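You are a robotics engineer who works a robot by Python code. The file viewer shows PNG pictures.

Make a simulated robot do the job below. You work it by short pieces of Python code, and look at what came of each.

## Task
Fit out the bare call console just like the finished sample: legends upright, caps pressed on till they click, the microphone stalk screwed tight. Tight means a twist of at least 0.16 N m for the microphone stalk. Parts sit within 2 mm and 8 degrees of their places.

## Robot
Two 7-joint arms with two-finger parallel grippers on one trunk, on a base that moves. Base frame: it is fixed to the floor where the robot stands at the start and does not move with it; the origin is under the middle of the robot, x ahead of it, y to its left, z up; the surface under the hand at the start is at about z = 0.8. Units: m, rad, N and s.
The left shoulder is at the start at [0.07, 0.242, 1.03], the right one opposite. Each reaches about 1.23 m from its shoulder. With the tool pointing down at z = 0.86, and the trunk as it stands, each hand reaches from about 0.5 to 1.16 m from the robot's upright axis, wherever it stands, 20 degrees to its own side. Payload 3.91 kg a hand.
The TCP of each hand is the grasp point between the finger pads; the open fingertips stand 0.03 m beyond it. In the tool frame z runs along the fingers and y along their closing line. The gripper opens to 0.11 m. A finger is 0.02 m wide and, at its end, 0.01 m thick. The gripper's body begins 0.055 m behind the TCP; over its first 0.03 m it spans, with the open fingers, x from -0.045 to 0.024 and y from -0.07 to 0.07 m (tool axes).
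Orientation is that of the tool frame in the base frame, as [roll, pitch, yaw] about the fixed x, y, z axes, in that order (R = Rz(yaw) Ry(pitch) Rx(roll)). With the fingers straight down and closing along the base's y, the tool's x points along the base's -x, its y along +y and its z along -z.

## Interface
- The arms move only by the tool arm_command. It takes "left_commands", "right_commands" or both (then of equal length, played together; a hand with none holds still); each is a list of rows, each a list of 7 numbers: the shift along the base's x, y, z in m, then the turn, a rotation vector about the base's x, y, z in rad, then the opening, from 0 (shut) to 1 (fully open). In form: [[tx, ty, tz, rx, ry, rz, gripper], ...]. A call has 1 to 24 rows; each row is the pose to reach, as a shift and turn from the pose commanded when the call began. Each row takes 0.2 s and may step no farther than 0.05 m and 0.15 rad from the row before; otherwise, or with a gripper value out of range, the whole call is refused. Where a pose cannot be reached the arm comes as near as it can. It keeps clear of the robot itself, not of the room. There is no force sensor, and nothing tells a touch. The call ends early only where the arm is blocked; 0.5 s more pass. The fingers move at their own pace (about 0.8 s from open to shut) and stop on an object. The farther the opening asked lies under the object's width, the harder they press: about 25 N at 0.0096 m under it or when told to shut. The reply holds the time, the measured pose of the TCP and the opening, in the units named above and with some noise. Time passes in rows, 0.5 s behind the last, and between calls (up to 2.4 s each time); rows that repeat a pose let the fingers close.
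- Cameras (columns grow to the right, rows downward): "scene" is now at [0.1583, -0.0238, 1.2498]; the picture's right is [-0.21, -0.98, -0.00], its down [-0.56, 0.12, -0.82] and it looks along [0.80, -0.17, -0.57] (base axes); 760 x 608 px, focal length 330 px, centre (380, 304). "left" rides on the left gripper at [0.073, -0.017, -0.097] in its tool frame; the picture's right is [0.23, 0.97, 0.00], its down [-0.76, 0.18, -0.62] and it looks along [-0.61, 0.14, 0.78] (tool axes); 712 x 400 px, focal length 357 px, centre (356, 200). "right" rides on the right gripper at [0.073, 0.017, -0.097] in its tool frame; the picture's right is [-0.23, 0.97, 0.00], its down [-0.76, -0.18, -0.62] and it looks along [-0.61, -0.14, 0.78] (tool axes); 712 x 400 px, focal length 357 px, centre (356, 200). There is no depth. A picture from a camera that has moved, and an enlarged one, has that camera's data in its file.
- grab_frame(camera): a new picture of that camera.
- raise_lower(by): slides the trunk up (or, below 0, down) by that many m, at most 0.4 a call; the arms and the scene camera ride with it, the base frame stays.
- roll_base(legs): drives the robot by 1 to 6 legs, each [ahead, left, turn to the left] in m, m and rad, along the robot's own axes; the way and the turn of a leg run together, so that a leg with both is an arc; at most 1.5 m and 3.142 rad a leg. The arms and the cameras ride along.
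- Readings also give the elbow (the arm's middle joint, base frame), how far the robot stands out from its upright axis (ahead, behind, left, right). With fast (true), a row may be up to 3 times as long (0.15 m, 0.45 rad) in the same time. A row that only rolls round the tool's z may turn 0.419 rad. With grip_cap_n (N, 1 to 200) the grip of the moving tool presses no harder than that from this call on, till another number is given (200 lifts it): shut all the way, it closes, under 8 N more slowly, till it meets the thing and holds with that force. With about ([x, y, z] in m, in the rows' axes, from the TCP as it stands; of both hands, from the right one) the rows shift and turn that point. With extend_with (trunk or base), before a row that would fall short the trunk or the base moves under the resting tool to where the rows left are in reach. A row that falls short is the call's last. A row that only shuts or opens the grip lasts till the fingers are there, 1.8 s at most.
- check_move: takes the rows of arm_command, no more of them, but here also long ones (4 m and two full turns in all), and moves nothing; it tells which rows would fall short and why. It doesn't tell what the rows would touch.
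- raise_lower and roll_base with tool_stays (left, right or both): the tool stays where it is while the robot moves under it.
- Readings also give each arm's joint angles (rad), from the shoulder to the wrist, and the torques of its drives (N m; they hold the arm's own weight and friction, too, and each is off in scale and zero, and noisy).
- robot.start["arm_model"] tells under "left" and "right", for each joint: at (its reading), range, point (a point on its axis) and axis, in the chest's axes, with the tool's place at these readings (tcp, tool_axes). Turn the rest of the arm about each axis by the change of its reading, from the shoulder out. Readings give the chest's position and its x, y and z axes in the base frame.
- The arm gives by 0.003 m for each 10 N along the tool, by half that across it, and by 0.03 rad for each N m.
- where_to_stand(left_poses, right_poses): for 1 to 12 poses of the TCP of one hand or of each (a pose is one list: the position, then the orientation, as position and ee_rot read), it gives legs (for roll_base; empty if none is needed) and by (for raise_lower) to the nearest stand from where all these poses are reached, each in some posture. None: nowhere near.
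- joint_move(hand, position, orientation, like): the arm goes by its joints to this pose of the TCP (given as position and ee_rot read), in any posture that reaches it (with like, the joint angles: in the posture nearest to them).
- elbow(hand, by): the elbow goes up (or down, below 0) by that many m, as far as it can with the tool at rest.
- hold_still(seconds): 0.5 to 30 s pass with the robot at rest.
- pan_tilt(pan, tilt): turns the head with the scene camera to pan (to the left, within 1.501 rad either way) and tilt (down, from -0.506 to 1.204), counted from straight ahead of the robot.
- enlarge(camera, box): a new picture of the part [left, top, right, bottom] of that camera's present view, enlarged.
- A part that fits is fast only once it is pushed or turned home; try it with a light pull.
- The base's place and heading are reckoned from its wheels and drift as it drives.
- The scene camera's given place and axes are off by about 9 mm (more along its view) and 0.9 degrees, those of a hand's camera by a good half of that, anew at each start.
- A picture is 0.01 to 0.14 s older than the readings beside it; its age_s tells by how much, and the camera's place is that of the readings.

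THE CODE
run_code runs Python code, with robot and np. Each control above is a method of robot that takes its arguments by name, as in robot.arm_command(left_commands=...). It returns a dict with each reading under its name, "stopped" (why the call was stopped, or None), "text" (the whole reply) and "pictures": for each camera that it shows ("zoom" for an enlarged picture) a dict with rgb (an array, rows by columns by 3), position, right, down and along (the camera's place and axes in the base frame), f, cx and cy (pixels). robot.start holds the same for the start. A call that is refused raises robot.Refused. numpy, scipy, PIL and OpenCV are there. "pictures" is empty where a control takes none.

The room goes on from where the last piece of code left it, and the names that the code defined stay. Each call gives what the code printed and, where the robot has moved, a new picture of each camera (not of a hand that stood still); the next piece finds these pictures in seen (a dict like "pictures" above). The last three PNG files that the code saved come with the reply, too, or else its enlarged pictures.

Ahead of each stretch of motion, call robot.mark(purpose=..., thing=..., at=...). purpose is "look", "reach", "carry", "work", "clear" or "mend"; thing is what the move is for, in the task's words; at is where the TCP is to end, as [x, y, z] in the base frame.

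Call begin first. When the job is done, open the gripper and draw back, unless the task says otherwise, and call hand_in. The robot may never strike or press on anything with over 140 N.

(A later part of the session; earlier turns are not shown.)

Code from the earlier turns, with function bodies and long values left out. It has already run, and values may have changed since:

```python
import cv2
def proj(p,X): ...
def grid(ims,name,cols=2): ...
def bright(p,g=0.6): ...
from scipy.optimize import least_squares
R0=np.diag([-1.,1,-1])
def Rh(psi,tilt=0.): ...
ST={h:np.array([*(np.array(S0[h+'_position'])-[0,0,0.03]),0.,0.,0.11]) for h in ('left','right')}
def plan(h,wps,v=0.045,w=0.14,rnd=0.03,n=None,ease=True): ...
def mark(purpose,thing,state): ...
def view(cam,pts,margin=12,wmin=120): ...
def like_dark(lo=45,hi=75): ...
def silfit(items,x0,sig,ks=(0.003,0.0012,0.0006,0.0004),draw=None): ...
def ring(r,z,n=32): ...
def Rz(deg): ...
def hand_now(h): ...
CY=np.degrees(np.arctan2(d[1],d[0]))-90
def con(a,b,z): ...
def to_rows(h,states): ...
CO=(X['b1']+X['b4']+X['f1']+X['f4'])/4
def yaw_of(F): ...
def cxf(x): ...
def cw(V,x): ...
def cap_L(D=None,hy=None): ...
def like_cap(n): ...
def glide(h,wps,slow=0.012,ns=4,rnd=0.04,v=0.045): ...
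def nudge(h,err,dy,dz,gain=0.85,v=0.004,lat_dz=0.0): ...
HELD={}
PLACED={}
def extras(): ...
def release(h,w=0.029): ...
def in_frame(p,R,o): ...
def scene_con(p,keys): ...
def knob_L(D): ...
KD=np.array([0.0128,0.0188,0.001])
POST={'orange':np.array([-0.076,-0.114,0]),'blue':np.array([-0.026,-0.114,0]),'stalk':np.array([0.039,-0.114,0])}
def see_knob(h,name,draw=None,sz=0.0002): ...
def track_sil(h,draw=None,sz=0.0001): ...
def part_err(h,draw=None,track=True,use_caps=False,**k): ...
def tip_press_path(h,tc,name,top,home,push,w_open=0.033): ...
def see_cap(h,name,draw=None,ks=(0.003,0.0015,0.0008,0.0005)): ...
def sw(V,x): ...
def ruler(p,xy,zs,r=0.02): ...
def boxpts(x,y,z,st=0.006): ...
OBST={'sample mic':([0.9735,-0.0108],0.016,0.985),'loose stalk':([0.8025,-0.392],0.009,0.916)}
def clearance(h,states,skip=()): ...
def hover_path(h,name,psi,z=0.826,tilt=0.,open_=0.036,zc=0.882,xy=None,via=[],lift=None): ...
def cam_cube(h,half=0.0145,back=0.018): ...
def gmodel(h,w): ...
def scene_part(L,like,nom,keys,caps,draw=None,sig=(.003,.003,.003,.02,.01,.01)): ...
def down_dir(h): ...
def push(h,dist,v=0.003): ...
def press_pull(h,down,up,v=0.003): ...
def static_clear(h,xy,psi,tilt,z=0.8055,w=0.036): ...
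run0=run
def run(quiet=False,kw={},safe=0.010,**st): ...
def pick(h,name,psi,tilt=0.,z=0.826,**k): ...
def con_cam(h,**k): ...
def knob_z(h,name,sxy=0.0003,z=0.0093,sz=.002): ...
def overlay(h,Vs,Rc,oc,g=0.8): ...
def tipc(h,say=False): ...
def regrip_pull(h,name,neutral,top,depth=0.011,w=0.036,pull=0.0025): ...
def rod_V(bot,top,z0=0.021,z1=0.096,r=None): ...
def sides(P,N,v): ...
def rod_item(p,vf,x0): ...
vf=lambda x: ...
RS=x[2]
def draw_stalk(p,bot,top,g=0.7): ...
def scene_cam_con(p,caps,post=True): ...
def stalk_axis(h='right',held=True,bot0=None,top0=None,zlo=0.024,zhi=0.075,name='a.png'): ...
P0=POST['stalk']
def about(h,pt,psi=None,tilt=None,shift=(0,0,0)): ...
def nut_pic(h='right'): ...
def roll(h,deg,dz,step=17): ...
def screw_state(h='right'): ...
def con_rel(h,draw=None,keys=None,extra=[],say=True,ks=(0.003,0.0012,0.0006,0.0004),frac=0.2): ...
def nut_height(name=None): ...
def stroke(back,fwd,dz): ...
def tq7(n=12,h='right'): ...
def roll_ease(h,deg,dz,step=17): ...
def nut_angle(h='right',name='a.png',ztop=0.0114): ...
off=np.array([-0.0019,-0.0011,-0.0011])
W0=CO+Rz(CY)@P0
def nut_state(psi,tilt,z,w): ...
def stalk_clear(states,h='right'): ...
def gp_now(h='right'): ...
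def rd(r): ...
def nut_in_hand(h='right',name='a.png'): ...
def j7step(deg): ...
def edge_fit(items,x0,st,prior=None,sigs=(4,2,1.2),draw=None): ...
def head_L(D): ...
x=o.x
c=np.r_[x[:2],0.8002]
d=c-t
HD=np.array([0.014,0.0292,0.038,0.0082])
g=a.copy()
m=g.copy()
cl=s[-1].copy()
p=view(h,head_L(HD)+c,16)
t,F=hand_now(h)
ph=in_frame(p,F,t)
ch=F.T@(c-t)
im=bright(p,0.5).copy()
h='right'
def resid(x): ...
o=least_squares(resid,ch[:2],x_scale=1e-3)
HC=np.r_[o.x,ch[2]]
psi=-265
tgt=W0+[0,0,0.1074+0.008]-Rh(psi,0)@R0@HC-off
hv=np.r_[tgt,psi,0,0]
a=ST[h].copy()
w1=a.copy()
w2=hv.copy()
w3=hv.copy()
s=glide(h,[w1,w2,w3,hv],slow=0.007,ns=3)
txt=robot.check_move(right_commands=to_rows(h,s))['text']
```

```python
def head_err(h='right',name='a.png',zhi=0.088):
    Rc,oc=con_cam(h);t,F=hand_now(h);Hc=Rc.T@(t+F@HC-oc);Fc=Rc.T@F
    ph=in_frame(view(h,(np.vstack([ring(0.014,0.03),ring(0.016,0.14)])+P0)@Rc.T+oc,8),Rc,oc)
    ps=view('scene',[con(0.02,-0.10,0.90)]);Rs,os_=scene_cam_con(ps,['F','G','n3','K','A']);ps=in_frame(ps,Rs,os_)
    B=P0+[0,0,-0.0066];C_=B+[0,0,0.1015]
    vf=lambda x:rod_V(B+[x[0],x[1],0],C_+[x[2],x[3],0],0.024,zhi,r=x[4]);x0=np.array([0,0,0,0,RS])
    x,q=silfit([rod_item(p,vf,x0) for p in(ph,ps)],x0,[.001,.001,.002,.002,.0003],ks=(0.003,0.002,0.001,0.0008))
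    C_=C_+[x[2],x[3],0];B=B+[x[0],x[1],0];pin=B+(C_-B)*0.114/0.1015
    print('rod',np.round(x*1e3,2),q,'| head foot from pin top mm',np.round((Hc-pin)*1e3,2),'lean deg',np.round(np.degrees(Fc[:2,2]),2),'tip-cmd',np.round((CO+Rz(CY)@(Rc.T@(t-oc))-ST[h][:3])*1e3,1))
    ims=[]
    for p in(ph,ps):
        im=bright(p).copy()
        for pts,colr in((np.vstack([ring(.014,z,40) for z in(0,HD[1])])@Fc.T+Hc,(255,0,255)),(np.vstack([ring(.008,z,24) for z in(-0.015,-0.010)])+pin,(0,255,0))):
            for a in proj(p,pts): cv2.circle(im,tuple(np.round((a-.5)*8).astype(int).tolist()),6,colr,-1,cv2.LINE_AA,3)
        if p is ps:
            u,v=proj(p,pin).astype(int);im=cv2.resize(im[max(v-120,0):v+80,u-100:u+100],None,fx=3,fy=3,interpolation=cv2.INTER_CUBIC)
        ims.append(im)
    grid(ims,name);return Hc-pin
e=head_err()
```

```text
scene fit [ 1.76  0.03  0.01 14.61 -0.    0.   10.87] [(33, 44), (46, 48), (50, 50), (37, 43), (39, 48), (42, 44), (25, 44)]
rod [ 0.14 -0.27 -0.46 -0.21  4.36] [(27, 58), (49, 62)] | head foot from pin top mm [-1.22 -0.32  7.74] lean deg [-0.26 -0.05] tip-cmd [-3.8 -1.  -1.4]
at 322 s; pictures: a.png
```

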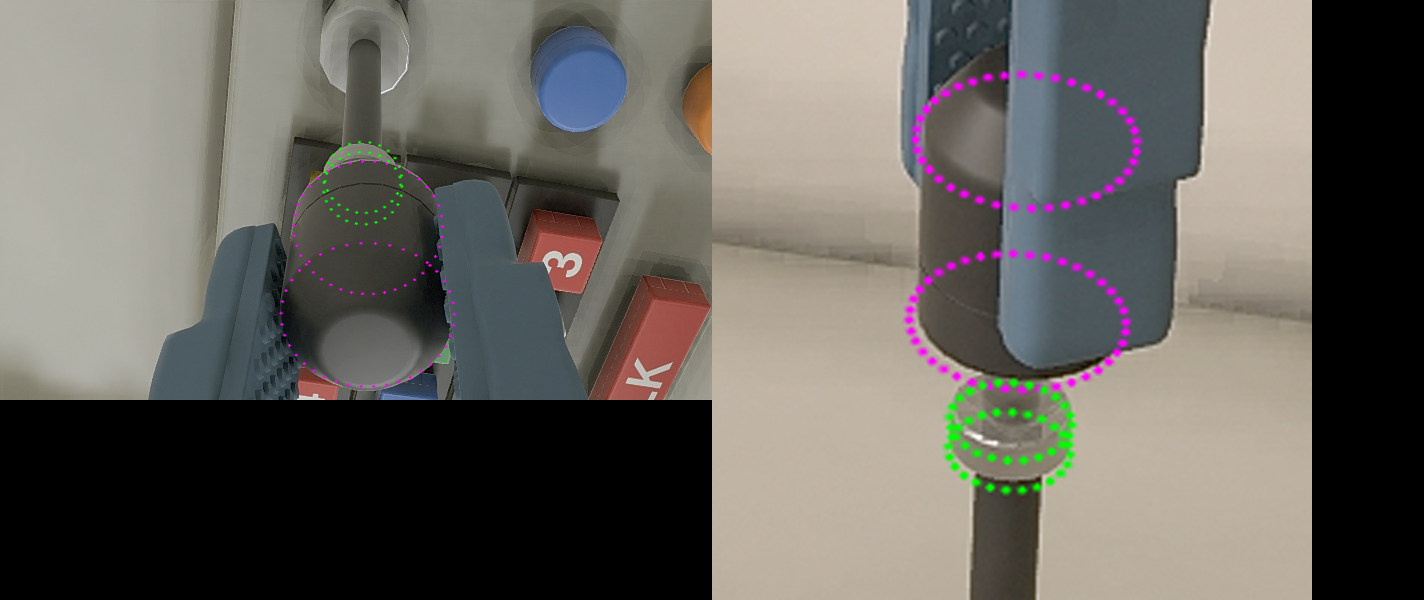

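```python
h='right';HC=HC+[-0.0009,0,0];HELD[h]['c']=HC
s=nudge(h,[-0.0012,-0.0013],0,-0.0055,gain=0.75,v=0.003)[1:]
r=run(right=s)
e=head_err()
```

```text
right tip [ 0.7337 -0.1963  0.9647] err mm [-0.5 -0.4  0.2] rot [-0.0024 -0.0068  0.0025] w 0.0262 elbow z 1.2182 q7 2.569 tq [40.32, 0.45, 18.3, 1.65, 0.37, 0.36, 0.35]
scene fit [ 1.77  0.05  0.02 14.62 -0.    0.   10.88] [(33, 44), (45, 48), (50, 50), (36, 43), (38, 48), (44, 44), (25, 44)]
rod [ 0.17 -0.26 -0.46 -0.22  4.35] [(29, 58), (51, 64)] | head foot from pin top mm [ 0.08 -0.48  2.51] lean deg [-0.17 -0.1 ] tip-cmd [-3.8 -1.3 -1.1]
at 323 s; pictures: scene, right, a.png
```

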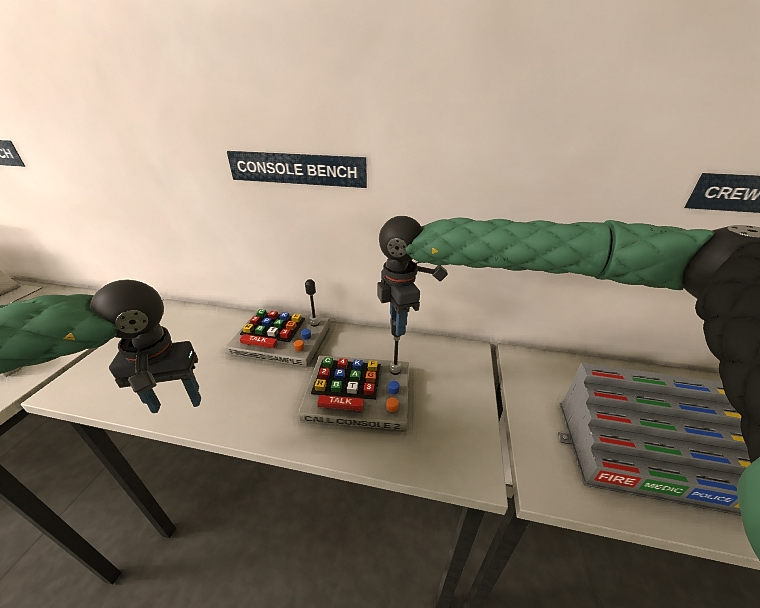

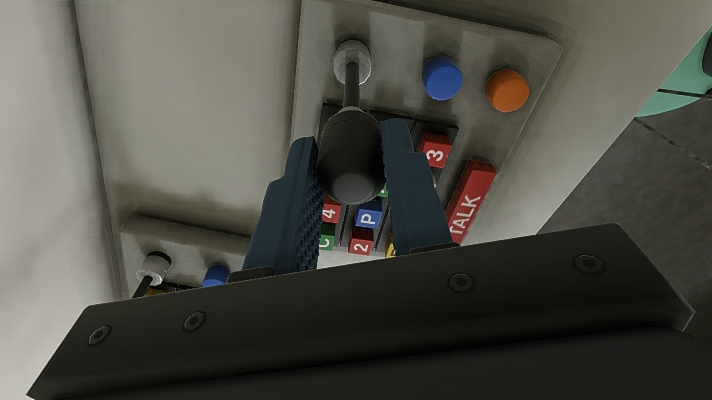

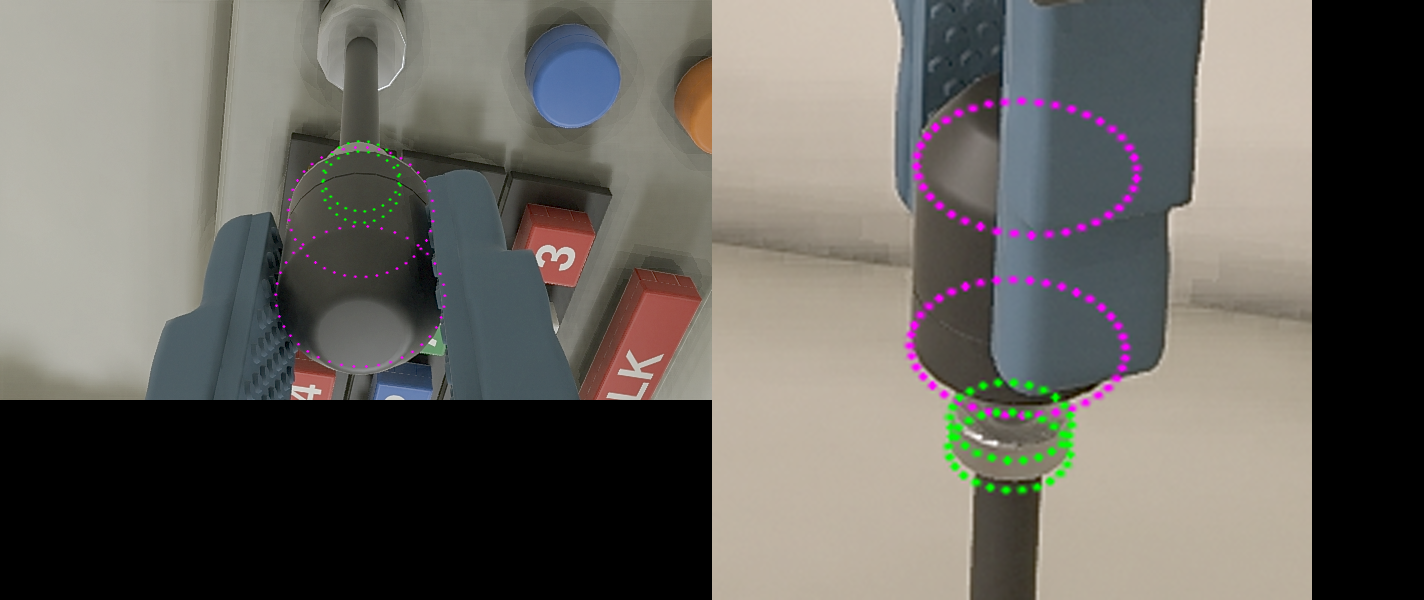

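```python
h='right'
s=nudge(h,[0,-0.0005],0,-0.0145,gain=0.8,v=0.0025)[1:]
mark('work','microphone head',s[-1])
r=run(right=s)
e=head_err(zhi=0.080)
```

```text
right tip [ 0.7344 -0.1971  0.9531] err mm [ 0.  -1.6  3.1] rot [-0.0024 -0.0068  0.0045] w 0.0262 elbow z 1.2124 q7 2.567 tq [35.56, 0.48, 14.86, 0.56, 0.16, 0.15, 0.35]
scene fit [ 1.8   0.08  0.01 14.71 -0.    0.   10.87] [(33, 44), (43, 48), (50, 50), (36, 43), (40, 48), (42, 44), (26, 44)]
rod [ 0.03 -0.28 -0.29 -0.18  4.35] [(28, 50), (43, 56)] | head foot from pin top mm [ 0.53  0.04 -8.86] lean deg [-0.25 -0.09] tip-cmd [-3.2 -1.4  2. ]
at 324 s; pictures: scene, right, a.png
```

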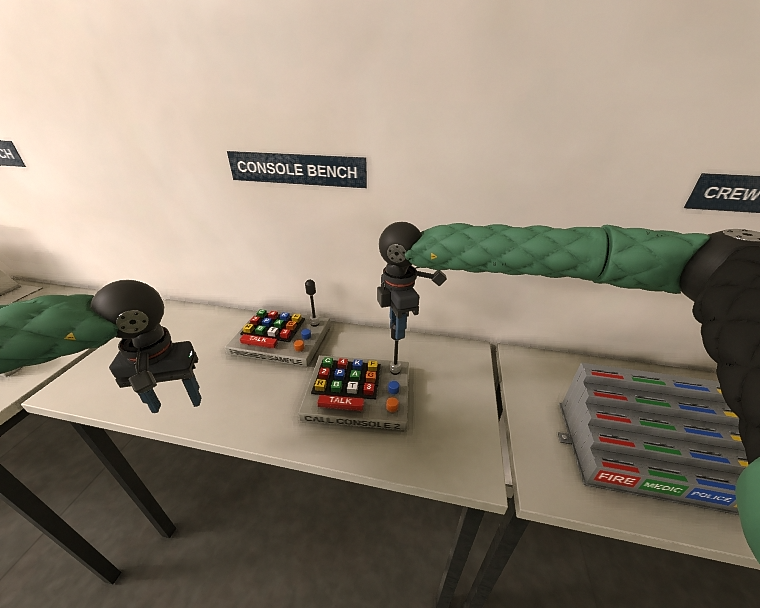

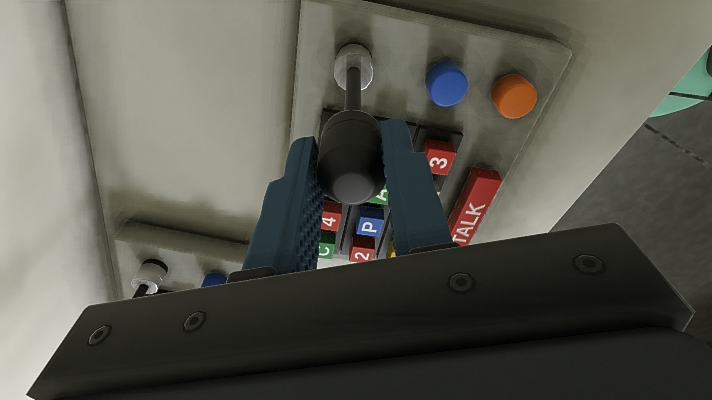

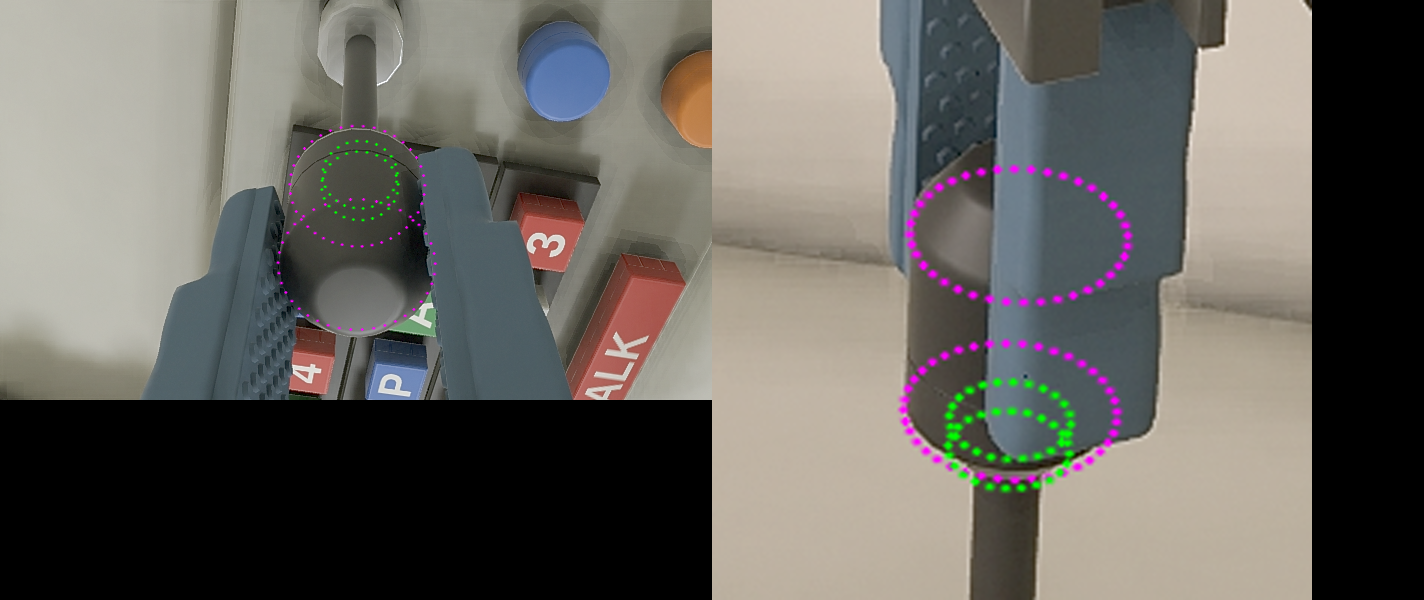

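```python
h='right'
s=push(h,0.0048,0.0025);s=np.vstack([s,s[-1]])
mark('work','microphone head',s[-1])
r=run(right=s)
e=head_err(name='b.png',zhi=0.080)
```

```text
right tip [ 0.7344 -0.1969  0.9527] err mm [ 0.  -1.4  7.5] rot [-0.0044 -0.007   0.0025] w 0.0262 elbow z 1.213 q7 2.567 tq [29.44, -2.3, 10.73, 0.55, 0.32, -0.5, 0.39]
scene fit [ 1.81  0.07  0.02 14.87 -0.    0.   10.87] [(32, 44), (43, 48), (50, 50), (35, 43), (38, 47), (42, 44), (27, 44)]
rod [ 0.04 -0.29 -0.22 -0.11  4.36] [(28, 50), (43, 56)] | head foot from pin top mm [ 0.41  0.2  -9.11] lean deg [-0.36  0.07] tip-cmd [-3.2 -1.1  6.6]
at 325 s; pictures: scene, b.png
```

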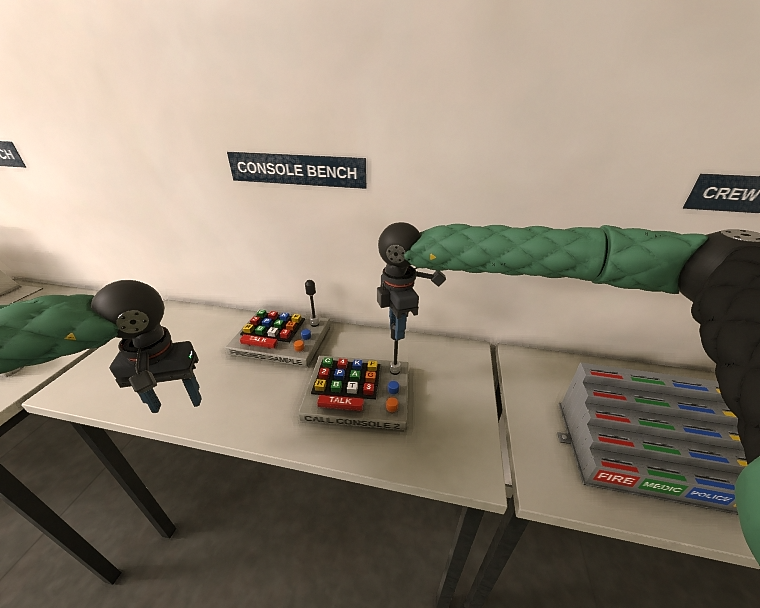

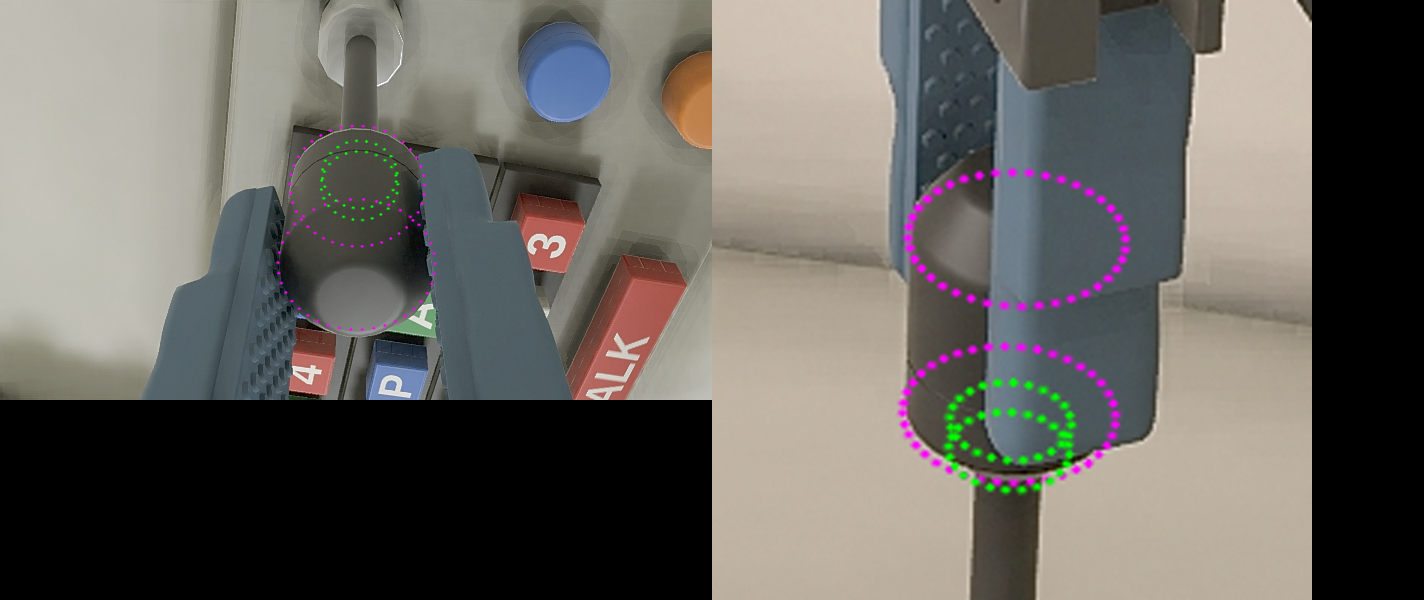

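```python
h='right'
s=push(h,-0.0100,0.004)
mark('work','microphone head',s[-1])
r=run(right=s)
e=head_err(name='b.png',zhi=0.080)
```

```text
right tip [ 0.7344 -0.197   0.9528] err mm [ 0.  -1.5 -2.4] rot [-0.0038 -0.0029  0.0055] w 0.0262 elbow z 1.2079 q7 2.567 tq [45.0, -0.72, 21.75, 0.92, 0.25, -0.17, 0.36]
scene fit [ 1.71  0.06 -0.   14.5  -0.    0.01 10.87] [(32, 44), (43, 48), (50, 50), (35, 43), (37, 48), (42, 44), (27, 44)]
rod [-0.1  -0.25 -0.13 -0.15  4.36] [(30, 50), (43, 56)] | head foot from pin top mm [ 0.33  0.02 -9.19] lean deg [-0.11 -0.05] tip-cmd [-3.2 -1.4 -3.5]
at 326 s; pictures: scene, b.png
```

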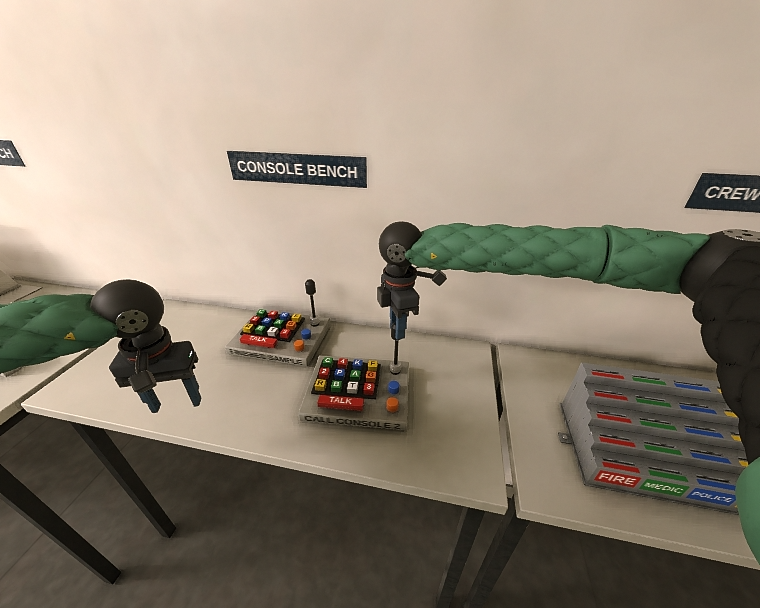

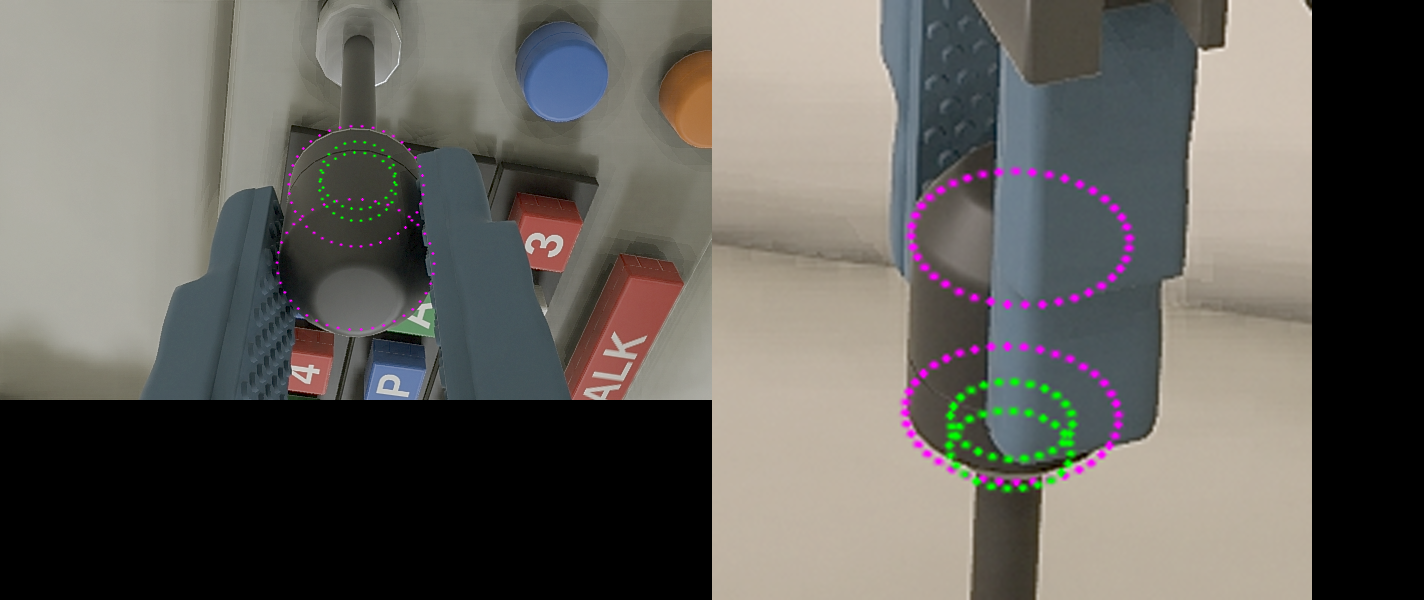

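```python
h='right';OBST['stalk']=(list(W0[:2]+[0.001,0]),0.014,0.981)
b=ST[h].copy();b[5]=0.056
keep=ST[h].copy();ST[h]=b
w1=b.copy();w1[2]=1.005;w1[1]-=0.015;w1[5]=0.07
end=np.array([0.63,-0.31,1.01,-255,0,0.08])
s=plan(h,[w1,end],rnd=0.025);c=clearance(h,s);ST[h]=keep
txt=robot.check_move(right_commands=to_rows(h,np.vstack([b,s])))['text'];print(txt,len(s))
if txt.startswith('every row') and c>0.01:
    mark('clear','microphone head',end)
    r=run0(right=np.vstack([b,s]));HELD.pop(h,None)
    pa=view('scene',[con(-0.11,-0.15,0.80),con(-0.11,0.10,0.80),con(0.07,0.10,0.85),con(0.039,-0.114,0.985)])
    pb=view('scene',[[0.9735,-0.011,0.985],[0.80,-0.0,0.80],[0.86,0.22,0.80]])
    grid([bright(pa,0.75),bright(pb,0.75)],'a.png')
```

```text
clearance {'wall': (0.1374, 'wrist'), 'sample mic': (0.2321, 'body'), 'stalk': (0.0128, 'fingers')}
every row is in reach 6
right tip [ 0.6307 -0.3115  1.0083] err mm [ 0.7 -1.5 -1.7] rot [ 0.0008  0.0008 -0.    ] w 0.0796 elbow z 1.2308 q7 2.335 tq [30.28, -1.66, 17.09, -0.33, 0.54, 0.43, 0.45]
at 329 s; pictures: scene, right, a.png
```

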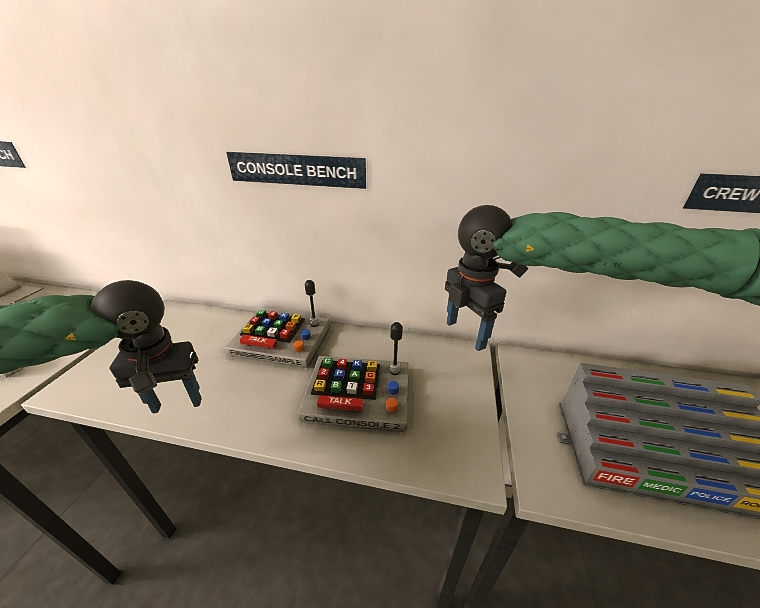

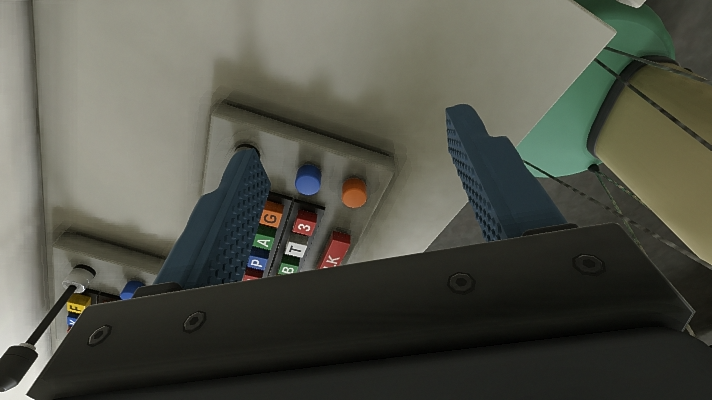

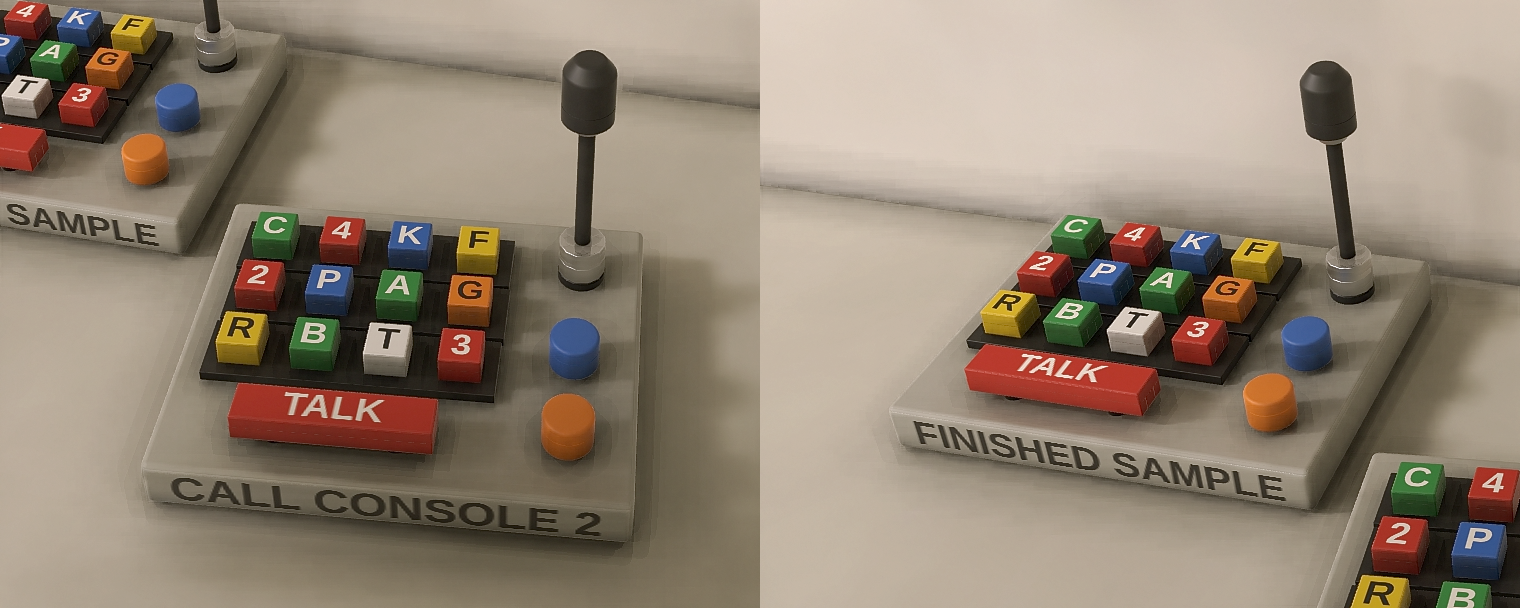

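```python
nut_height()
ps=view('scene',[con(0.02,-0.09,0.91)]);Rs,os_=scene_cam_con(ps,['F','G','n3','K','A']);q=in_frame(ps,Rs,os_);dr=[]
x,qq=silfit([(q,lambda x:head_L(HD)+P0+[0,x[0],x[1]],like_dark(45,95))],[0,0.099],[.002,.005],ks=(0.004,0.002,0.001),draw=dr);print('mine: head foot',np.round(x*1e3,1),qq)
print('console origin shift mm',np.round((os_-CO)*1e3,1),'yaw',round(yaw_of(Rs),2),CY)
# the sample, in its own frame
pb=view('scene',[[0.9735,-0.011,0.985],[0.86,0.02,0.84],[0.95,0.12,0.84]])
keepCO,keepCY=CO.copy(),CY
try:
    best=None
    for yaw in(-18,-21,-24.6,-28):
        CY=yaw;CO=np.array([0.9735,-0.011,keepCO[2]])-Rz(yaw)@P0
        its=[(pb,lambda x,k=k:cw(cap_L([x[6],0.015,0.0007])+PLACED[k],x),like_cap(k)) for k in('F','G','n3','K','A')]+[(pb,lambda x,k=k:cw(knob_L(KD)+POST[k]+[0,0,0.0091],x),like_cap(k)) for k in('blue','orange')]
        x,qq=silfit(its,np.r_[np.zeros(6),0.0107],[.01,.01,.0001,.03,.0001,.0001,.0003],ks=(0.008,0.005,0.003,0.002,0.0012,0.001))
        sc=sum(a for a,_ in qq)
        if best is None or sc>best[0]: best=(sc,cxf(x),qq)
finally: CO,CY=keepCO,keepCY
print(best[2]);q2=in_frame(pb,*best[1])
x,qq=silfit([(q2,lambda x:head_L(HD)+P0+[0,x[0],x[1]],like_dark(45,95))],[0,0.099],[.002,.005],ks=(0.004,0.002,0.001),draw=dr);print('sample: head foot',np.round(x*1e3,1),qq)
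grid(dr+[robot.start['pictures']['scene']['rgb'],robot.grab_frame(camera='scene')['pictures']['scene']['rgb']],'a.png')
```

```text
scene: nut bottom -6.6 boss foot -12.9 difference 6.3
scene fit [ 1.81  0.13  0.01 14.72 -0.    0.   10.88] [(32, 44), (43, 48), (50, 50), (40, 43), (37, 47), (41, 44), (19, 44)]
mine: head foot [-0.2 99.6] [(67, 70)]
console origin shift mm [1.8 0.1 0. ] yaw -18.06 -18.907709647045138
[(33, 38), (29, 38), (39, 41), (23, 37), (28, 40), (44, 44), (44, 44)]
sample: head foot [-0.1 99.6] [(51, 55)]
at 329 s; pictures: a.png
```

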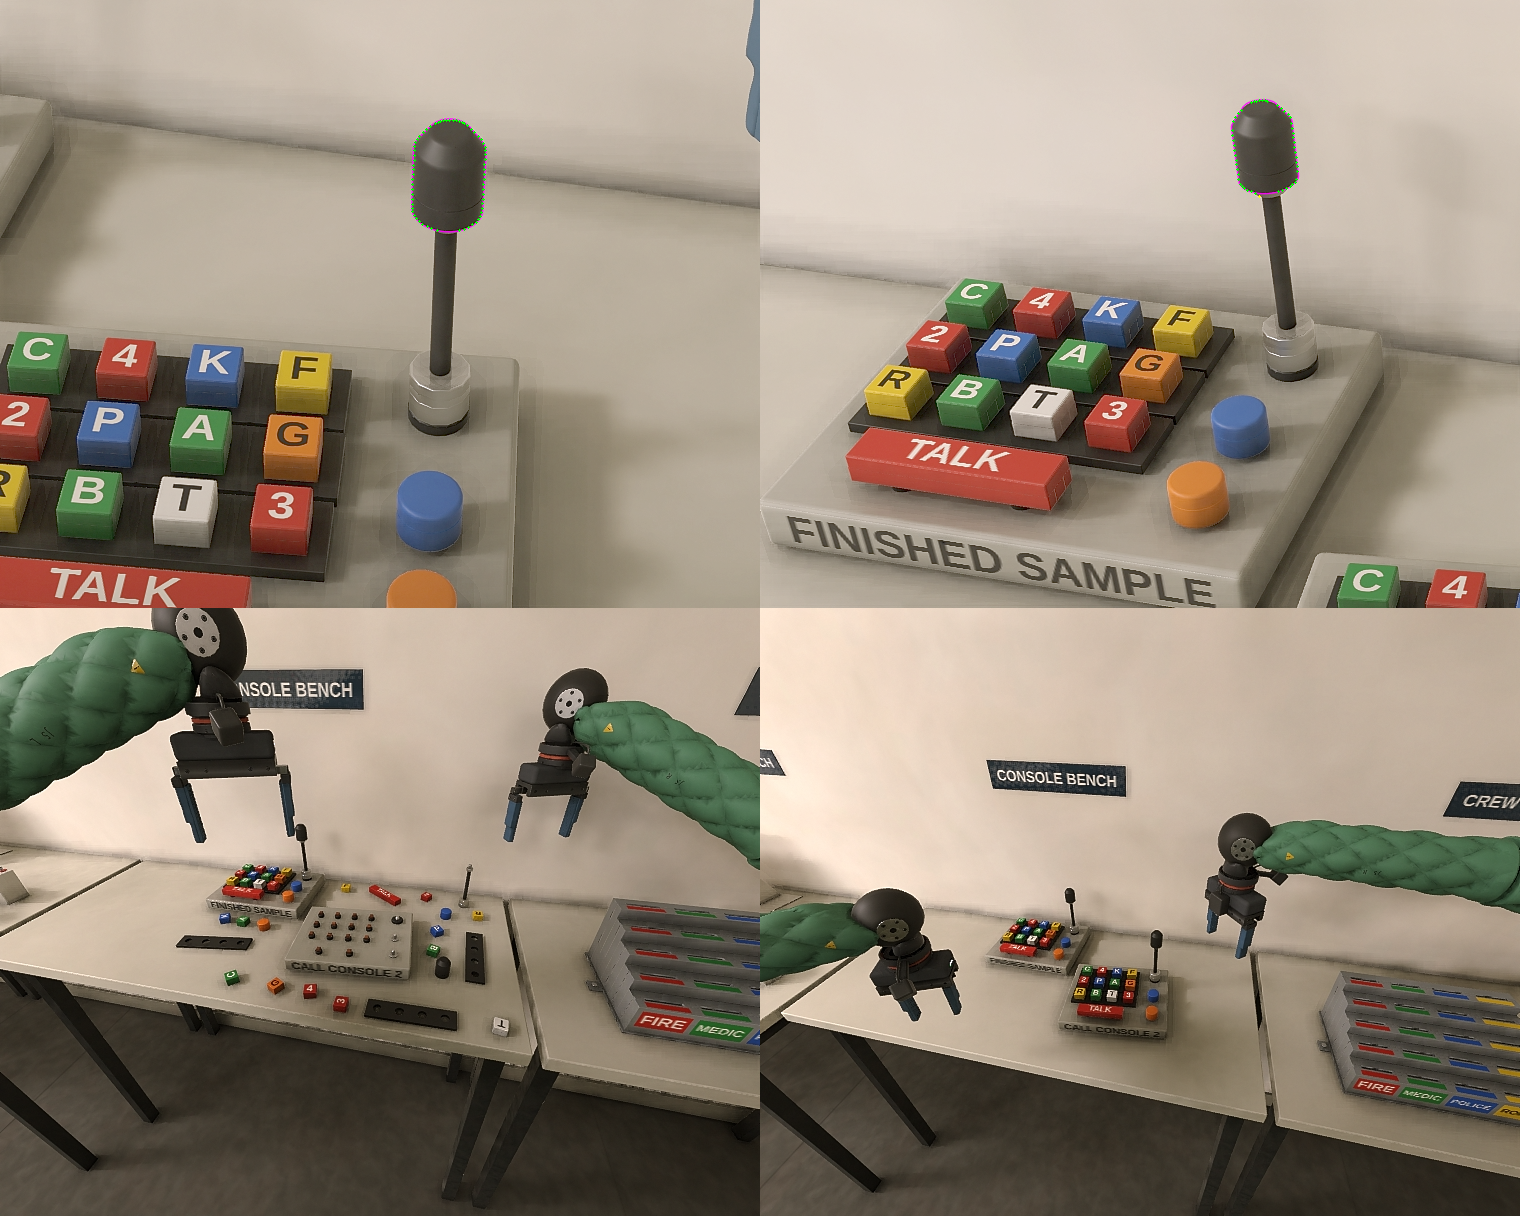

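Request:
hand_in()

```text
Handed in.
```

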